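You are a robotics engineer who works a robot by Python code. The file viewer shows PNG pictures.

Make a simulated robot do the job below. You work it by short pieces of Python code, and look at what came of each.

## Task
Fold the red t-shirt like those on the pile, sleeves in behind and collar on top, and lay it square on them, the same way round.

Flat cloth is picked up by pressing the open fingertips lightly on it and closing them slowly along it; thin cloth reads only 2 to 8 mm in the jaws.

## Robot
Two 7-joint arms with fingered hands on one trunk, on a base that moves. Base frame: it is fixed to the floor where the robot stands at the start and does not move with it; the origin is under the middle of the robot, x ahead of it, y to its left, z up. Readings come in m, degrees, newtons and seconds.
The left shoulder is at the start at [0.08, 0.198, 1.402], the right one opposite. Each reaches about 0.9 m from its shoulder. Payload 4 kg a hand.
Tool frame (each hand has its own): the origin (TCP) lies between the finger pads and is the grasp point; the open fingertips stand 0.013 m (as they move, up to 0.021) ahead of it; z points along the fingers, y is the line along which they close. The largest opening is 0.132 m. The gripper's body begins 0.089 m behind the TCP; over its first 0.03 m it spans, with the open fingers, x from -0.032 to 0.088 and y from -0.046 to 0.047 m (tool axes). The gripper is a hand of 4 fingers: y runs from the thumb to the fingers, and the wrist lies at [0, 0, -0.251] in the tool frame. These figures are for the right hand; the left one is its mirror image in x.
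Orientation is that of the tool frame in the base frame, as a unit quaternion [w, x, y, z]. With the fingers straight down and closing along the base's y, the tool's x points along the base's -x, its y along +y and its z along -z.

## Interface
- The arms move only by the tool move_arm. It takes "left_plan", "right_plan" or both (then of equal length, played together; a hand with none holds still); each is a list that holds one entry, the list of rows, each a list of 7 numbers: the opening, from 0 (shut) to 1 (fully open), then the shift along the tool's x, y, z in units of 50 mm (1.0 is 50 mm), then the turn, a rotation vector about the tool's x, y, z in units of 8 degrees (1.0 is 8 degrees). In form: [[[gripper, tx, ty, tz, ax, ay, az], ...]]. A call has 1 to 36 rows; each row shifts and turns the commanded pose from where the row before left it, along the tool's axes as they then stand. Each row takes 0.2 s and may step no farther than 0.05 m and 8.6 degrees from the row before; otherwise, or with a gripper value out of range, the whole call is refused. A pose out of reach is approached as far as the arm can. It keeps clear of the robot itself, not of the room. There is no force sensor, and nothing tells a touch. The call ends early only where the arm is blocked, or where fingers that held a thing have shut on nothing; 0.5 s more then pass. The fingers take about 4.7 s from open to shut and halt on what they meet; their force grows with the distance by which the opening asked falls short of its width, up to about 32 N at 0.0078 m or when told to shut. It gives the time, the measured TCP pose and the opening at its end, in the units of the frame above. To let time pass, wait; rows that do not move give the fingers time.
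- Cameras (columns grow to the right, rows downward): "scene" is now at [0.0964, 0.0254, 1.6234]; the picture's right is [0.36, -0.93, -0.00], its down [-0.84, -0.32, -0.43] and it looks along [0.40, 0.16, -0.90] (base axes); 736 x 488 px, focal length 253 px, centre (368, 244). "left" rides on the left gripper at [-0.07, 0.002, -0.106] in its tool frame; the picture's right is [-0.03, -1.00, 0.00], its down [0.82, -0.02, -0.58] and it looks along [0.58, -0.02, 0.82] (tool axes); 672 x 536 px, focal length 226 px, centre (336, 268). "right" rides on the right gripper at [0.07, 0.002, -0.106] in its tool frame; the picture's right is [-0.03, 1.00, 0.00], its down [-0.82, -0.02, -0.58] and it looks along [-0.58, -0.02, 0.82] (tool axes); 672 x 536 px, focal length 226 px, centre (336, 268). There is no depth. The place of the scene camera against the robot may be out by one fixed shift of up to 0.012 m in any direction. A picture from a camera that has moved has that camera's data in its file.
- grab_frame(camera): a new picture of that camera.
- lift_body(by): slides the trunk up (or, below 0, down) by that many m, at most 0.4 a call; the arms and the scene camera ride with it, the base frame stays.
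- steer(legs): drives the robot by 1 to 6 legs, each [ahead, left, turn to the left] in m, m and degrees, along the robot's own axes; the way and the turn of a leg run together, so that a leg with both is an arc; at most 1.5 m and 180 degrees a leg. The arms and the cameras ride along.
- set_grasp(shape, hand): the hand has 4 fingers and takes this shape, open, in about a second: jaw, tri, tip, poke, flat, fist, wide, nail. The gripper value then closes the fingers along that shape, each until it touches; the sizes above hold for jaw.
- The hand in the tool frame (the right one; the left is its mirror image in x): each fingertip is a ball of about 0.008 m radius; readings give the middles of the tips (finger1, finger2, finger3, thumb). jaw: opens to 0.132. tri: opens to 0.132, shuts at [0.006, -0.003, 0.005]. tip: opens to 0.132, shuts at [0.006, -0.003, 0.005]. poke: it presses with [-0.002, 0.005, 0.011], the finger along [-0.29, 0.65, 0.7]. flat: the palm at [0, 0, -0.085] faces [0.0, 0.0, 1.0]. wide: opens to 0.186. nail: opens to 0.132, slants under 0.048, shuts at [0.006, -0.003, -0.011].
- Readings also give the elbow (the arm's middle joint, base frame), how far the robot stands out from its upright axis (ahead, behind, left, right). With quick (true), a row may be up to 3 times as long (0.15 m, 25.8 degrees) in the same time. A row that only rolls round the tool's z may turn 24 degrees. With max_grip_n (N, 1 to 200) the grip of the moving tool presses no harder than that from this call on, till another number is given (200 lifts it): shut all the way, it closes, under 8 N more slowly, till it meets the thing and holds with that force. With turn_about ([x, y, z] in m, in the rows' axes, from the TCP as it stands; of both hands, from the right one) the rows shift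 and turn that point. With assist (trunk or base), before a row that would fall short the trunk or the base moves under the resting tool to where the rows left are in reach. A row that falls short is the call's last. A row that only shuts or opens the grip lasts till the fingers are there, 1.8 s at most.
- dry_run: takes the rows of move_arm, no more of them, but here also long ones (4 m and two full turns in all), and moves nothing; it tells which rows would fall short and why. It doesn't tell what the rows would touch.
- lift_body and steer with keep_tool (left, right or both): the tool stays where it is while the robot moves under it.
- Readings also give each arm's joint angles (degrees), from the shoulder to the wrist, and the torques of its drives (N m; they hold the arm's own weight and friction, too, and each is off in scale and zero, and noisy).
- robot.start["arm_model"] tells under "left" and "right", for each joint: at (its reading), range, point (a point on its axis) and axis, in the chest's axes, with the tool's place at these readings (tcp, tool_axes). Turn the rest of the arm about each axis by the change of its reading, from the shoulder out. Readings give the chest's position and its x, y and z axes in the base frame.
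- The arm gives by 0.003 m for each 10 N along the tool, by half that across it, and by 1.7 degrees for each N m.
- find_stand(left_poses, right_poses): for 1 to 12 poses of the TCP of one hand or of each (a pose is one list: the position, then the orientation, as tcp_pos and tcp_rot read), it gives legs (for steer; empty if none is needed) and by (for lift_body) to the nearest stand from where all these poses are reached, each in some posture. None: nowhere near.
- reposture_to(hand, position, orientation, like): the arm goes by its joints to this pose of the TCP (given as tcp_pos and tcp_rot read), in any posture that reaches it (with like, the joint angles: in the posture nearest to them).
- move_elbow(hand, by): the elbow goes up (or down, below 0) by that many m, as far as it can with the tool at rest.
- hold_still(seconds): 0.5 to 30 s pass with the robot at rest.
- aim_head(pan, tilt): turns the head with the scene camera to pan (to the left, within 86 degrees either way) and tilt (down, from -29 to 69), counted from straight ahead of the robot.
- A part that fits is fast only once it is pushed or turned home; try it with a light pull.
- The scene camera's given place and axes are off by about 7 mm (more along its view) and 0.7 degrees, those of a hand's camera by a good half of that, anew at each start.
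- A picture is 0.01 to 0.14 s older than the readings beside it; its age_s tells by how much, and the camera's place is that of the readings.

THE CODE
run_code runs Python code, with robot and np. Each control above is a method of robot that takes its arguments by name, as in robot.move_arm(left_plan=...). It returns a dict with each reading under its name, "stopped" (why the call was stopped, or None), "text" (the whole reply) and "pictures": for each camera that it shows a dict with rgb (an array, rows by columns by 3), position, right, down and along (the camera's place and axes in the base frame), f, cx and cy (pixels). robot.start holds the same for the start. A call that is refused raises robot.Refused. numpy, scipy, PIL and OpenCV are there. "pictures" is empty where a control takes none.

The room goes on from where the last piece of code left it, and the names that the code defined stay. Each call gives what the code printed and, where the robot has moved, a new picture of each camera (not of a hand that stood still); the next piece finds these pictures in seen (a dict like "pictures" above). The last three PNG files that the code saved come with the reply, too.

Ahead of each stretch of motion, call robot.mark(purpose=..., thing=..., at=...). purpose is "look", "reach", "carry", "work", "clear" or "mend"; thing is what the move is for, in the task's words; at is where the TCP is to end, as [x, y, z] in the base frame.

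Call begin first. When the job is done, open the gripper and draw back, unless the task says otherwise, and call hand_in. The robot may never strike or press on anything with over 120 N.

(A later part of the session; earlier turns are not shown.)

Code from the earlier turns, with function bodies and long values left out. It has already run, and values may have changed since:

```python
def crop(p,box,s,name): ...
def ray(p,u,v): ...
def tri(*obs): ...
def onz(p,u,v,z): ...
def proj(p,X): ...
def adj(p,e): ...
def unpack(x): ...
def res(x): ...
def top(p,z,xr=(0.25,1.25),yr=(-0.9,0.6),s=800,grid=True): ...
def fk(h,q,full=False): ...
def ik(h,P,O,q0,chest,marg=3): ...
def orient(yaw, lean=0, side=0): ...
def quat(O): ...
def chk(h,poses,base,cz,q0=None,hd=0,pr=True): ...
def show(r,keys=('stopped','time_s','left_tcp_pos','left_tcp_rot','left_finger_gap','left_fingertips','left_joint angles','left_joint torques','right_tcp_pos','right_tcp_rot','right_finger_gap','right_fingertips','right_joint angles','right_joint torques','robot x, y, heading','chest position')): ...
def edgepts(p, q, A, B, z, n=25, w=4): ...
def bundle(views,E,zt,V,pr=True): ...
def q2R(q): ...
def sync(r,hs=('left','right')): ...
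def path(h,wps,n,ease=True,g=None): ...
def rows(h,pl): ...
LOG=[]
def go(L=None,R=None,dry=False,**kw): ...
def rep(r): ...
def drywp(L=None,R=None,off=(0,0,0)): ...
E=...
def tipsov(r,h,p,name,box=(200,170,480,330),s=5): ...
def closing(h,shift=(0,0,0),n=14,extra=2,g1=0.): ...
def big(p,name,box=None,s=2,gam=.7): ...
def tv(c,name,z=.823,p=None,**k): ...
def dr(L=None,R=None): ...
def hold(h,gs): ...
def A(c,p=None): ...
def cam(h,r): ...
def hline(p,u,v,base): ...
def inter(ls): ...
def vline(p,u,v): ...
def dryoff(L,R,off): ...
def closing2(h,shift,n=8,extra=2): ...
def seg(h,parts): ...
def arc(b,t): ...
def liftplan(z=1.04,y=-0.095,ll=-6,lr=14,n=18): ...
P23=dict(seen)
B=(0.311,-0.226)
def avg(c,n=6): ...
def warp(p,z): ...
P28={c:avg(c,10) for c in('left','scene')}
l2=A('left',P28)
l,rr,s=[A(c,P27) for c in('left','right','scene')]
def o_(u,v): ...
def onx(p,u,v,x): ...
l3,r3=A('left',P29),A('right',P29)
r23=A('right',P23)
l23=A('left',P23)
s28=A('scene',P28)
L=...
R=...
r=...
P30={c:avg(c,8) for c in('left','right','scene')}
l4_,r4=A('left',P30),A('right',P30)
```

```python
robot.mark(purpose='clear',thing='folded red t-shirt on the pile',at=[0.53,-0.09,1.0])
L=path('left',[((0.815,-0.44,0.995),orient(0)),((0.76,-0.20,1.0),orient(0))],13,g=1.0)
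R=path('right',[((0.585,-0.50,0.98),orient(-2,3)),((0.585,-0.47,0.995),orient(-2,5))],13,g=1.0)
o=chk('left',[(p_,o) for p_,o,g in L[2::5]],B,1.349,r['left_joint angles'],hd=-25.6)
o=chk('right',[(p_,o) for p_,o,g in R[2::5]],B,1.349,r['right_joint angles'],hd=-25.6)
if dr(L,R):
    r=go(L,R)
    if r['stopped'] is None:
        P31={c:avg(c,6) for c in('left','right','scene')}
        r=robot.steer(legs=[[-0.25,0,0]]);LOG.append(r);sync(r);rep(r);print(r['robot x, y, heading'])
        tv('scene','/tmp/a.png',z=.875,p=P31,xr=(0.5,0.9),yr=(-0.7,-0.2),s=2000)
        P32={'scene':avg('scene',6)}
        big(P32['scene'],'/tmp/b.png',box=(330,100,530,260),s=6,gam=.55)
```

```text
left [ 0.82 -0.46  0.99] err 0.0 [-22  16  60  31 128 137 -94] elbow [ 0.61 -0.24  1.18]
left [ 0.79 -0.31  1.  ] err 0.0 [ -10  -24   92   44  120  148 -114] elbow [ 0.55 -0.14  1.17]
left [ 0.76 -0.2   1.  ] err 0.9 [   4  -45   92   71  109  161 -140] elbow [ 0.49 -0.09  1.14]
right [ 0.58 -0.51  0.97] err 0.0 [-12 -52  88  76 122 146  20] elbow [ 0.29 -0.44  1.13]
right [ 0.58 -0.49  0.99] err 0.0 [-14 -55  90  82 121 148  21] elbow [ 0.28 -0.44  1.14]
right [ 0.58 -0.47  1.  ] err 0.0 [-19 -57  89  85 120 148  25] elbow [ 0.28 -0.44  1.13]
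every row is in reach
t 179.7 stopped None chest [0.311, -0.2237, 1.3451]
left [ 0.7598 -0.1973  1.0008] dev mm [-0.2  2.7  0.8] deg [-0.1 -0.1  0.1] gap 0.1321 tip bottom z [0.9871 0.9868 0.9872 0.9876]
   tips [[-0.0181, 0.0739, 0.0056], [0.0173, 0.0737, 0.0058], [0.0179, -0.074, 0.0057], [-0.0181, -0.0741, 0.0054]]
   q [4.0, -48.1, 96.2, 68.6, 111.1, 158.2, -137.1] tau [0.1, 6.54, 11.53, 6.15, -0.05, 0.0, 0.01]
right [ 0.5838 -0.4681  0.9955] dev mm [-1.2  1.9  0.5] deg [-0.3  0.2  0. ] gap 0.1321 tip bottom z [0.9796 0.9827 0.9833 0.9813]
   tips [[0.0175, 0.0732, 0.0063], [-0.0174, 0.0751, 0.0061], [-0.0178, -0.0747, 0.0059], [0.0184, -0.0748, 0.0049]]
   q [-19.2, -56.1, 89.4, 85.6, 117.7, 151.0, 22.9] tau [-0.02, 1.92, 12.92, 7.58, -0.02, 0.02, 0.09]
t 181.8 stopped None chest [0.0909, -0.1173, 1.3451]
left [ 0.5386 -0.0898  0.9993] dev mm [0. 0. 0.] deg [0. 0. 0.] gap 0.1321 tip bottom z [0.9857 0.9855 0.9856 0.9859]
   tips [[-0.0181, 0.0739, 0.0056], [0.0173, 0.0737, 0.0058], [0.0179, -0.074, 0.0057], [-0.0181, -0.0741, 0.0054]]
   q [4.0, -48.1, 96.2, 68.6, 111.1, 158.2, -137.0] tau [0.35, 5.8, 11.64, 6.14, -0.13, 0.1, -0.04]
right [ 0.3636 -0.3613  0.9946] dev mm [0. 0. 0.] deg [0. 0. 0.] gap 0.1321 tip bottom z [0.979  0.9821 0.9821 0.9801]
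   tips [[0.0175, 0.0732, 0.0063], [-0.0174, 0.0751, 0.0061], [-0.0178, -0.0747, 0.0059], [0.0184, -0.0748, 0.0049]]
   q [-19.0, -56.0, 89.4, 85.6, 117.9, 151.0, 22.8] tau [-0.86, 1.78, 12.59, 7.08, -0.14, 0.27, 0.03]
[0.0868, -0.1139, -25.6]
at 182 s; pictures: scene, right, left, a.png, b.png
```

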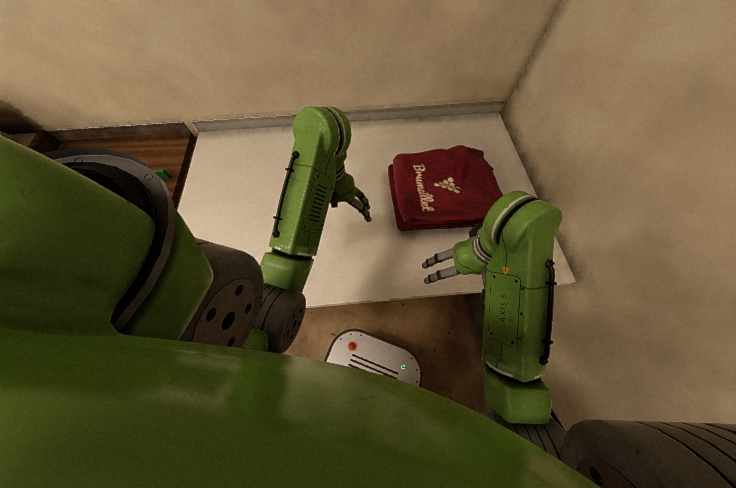

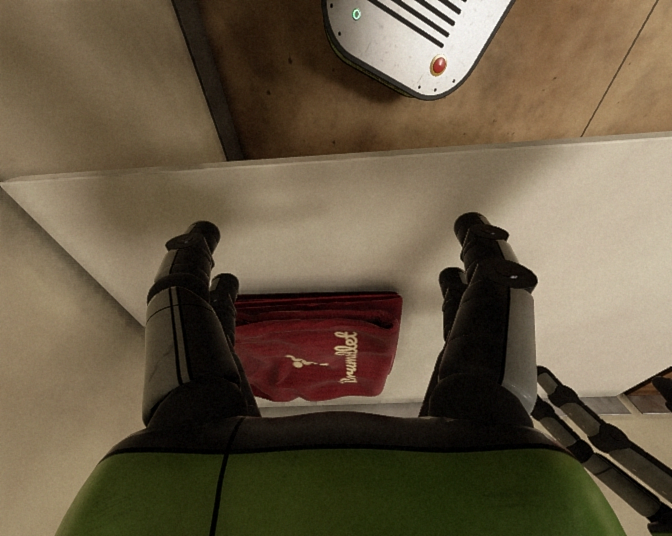

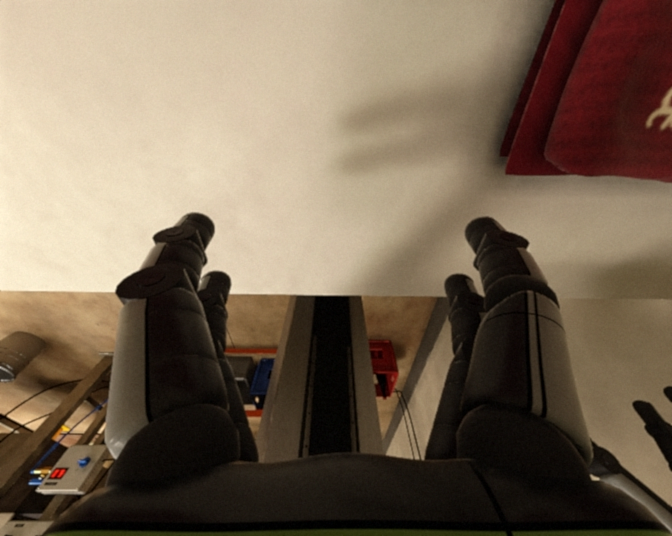

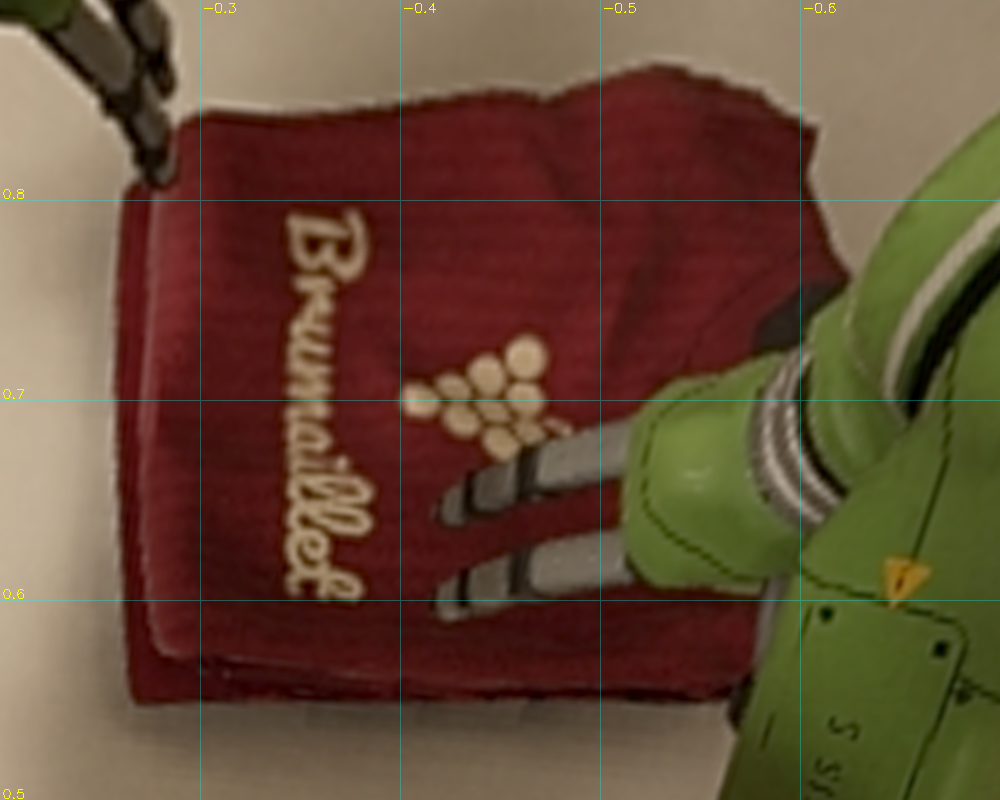

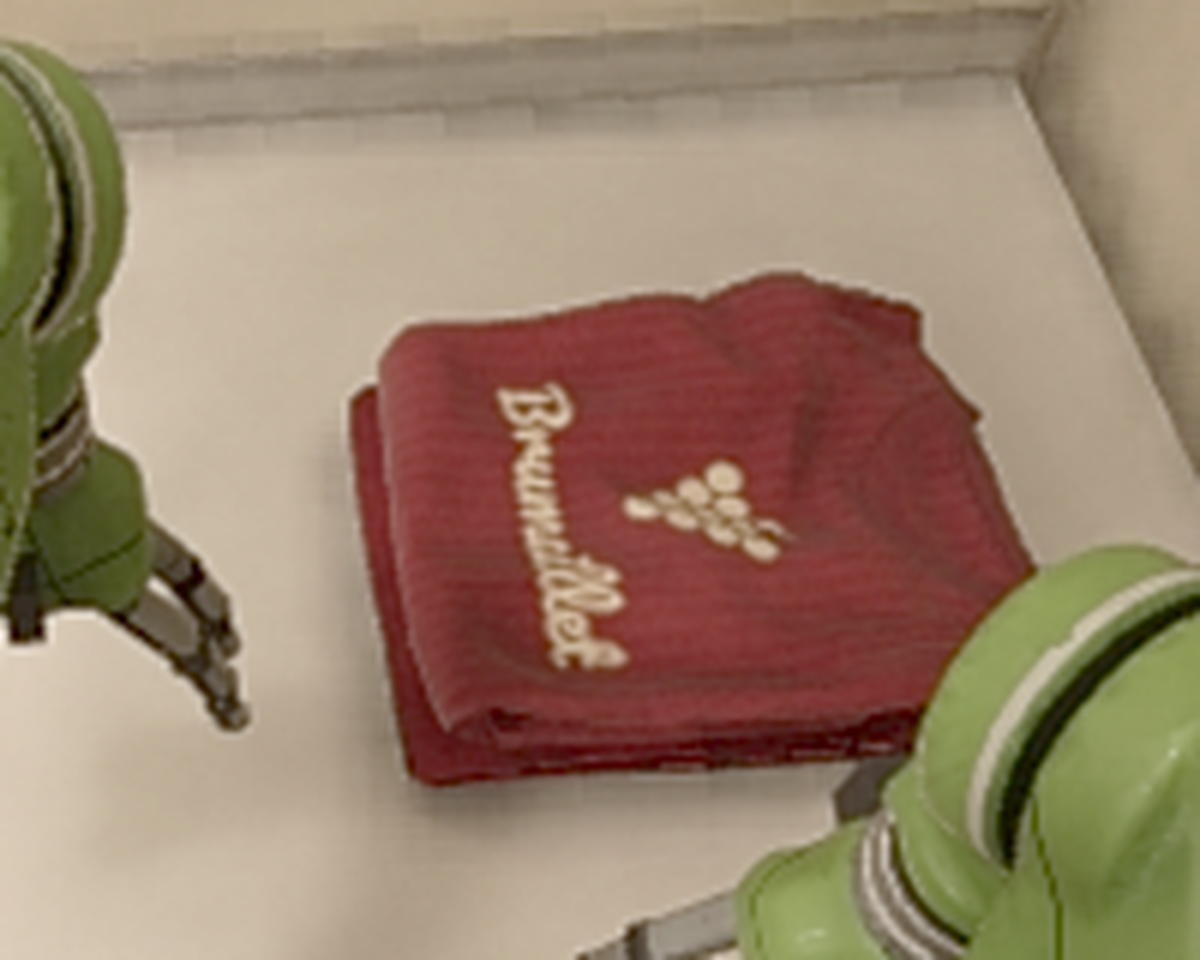

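```python
p_=avg('right',8)
big({'rgb':np.ascontiguousarray(p_['rgb'][::-1,::-1])},'/tmp/a.png',box=(250,120,460,260),s=6,gam=.45)
big({'rgb':np.ascontiguousarray(P31['right']['rgb'][::-1,::-1])},'/tmp/b.png',box=(100,140,520,400),s=3,gam=.45)
r5_=adj(p_,E['right'])
print('pile corner',tri((r5_,401,296),(r3,642,130)))
```

```text
pile corner (array([ 0.5548, -0.2681,  0.8531]), [0.0004, 0.0004])
at 182 s; pictures: a.png, b.png
```

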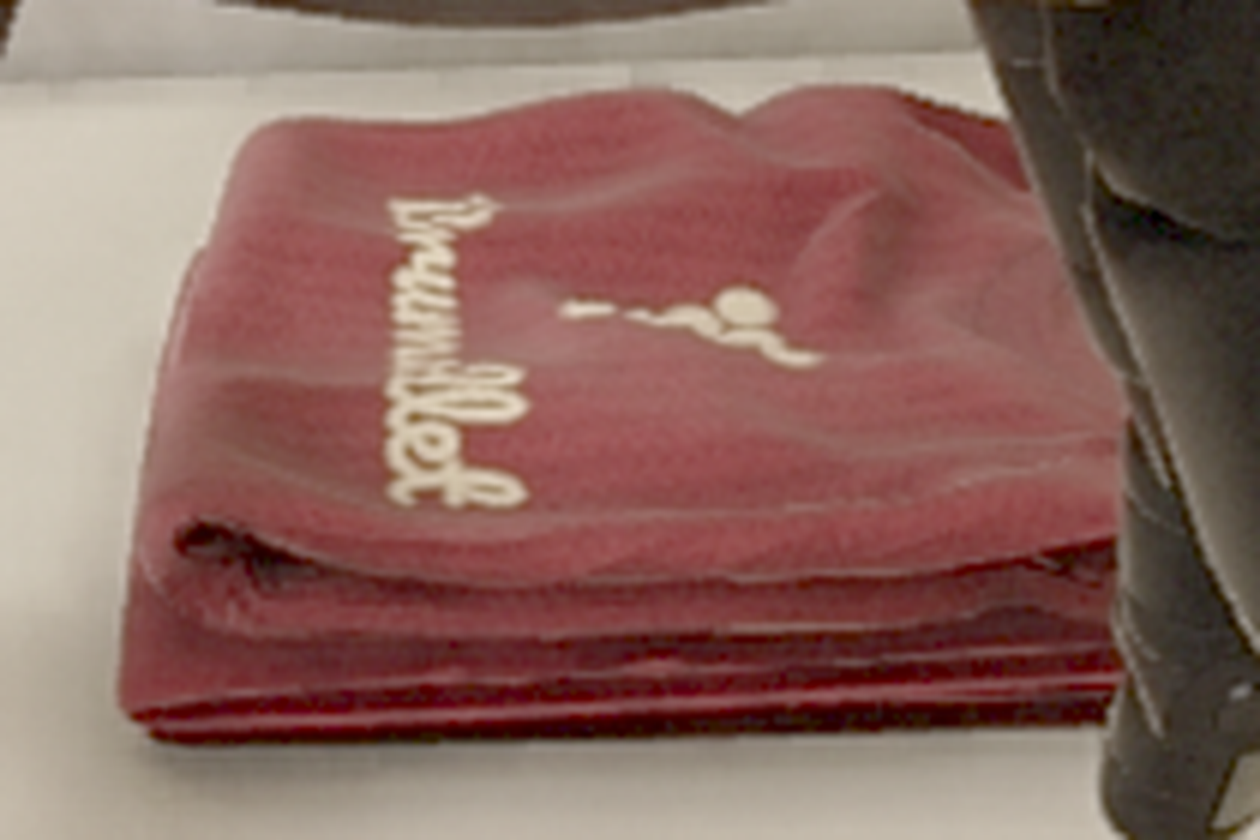

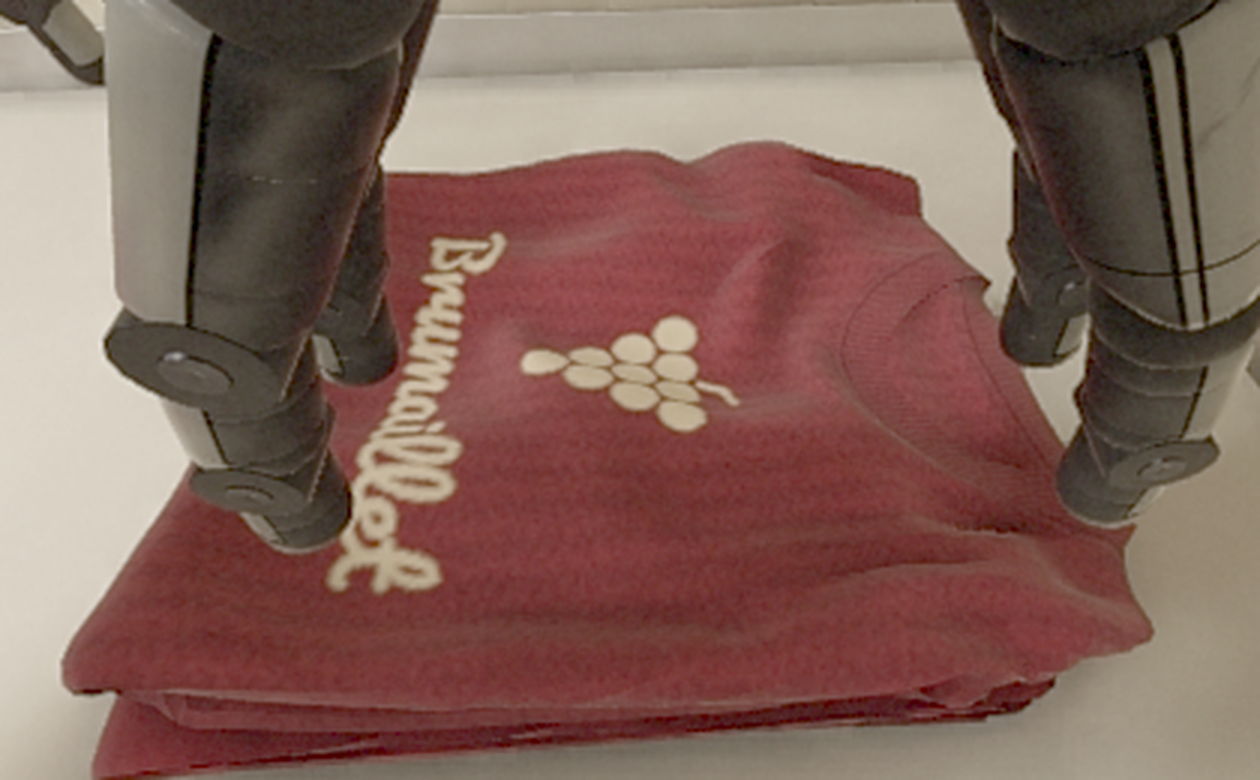

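Request:
hand_in()

```text
Handed in.
```

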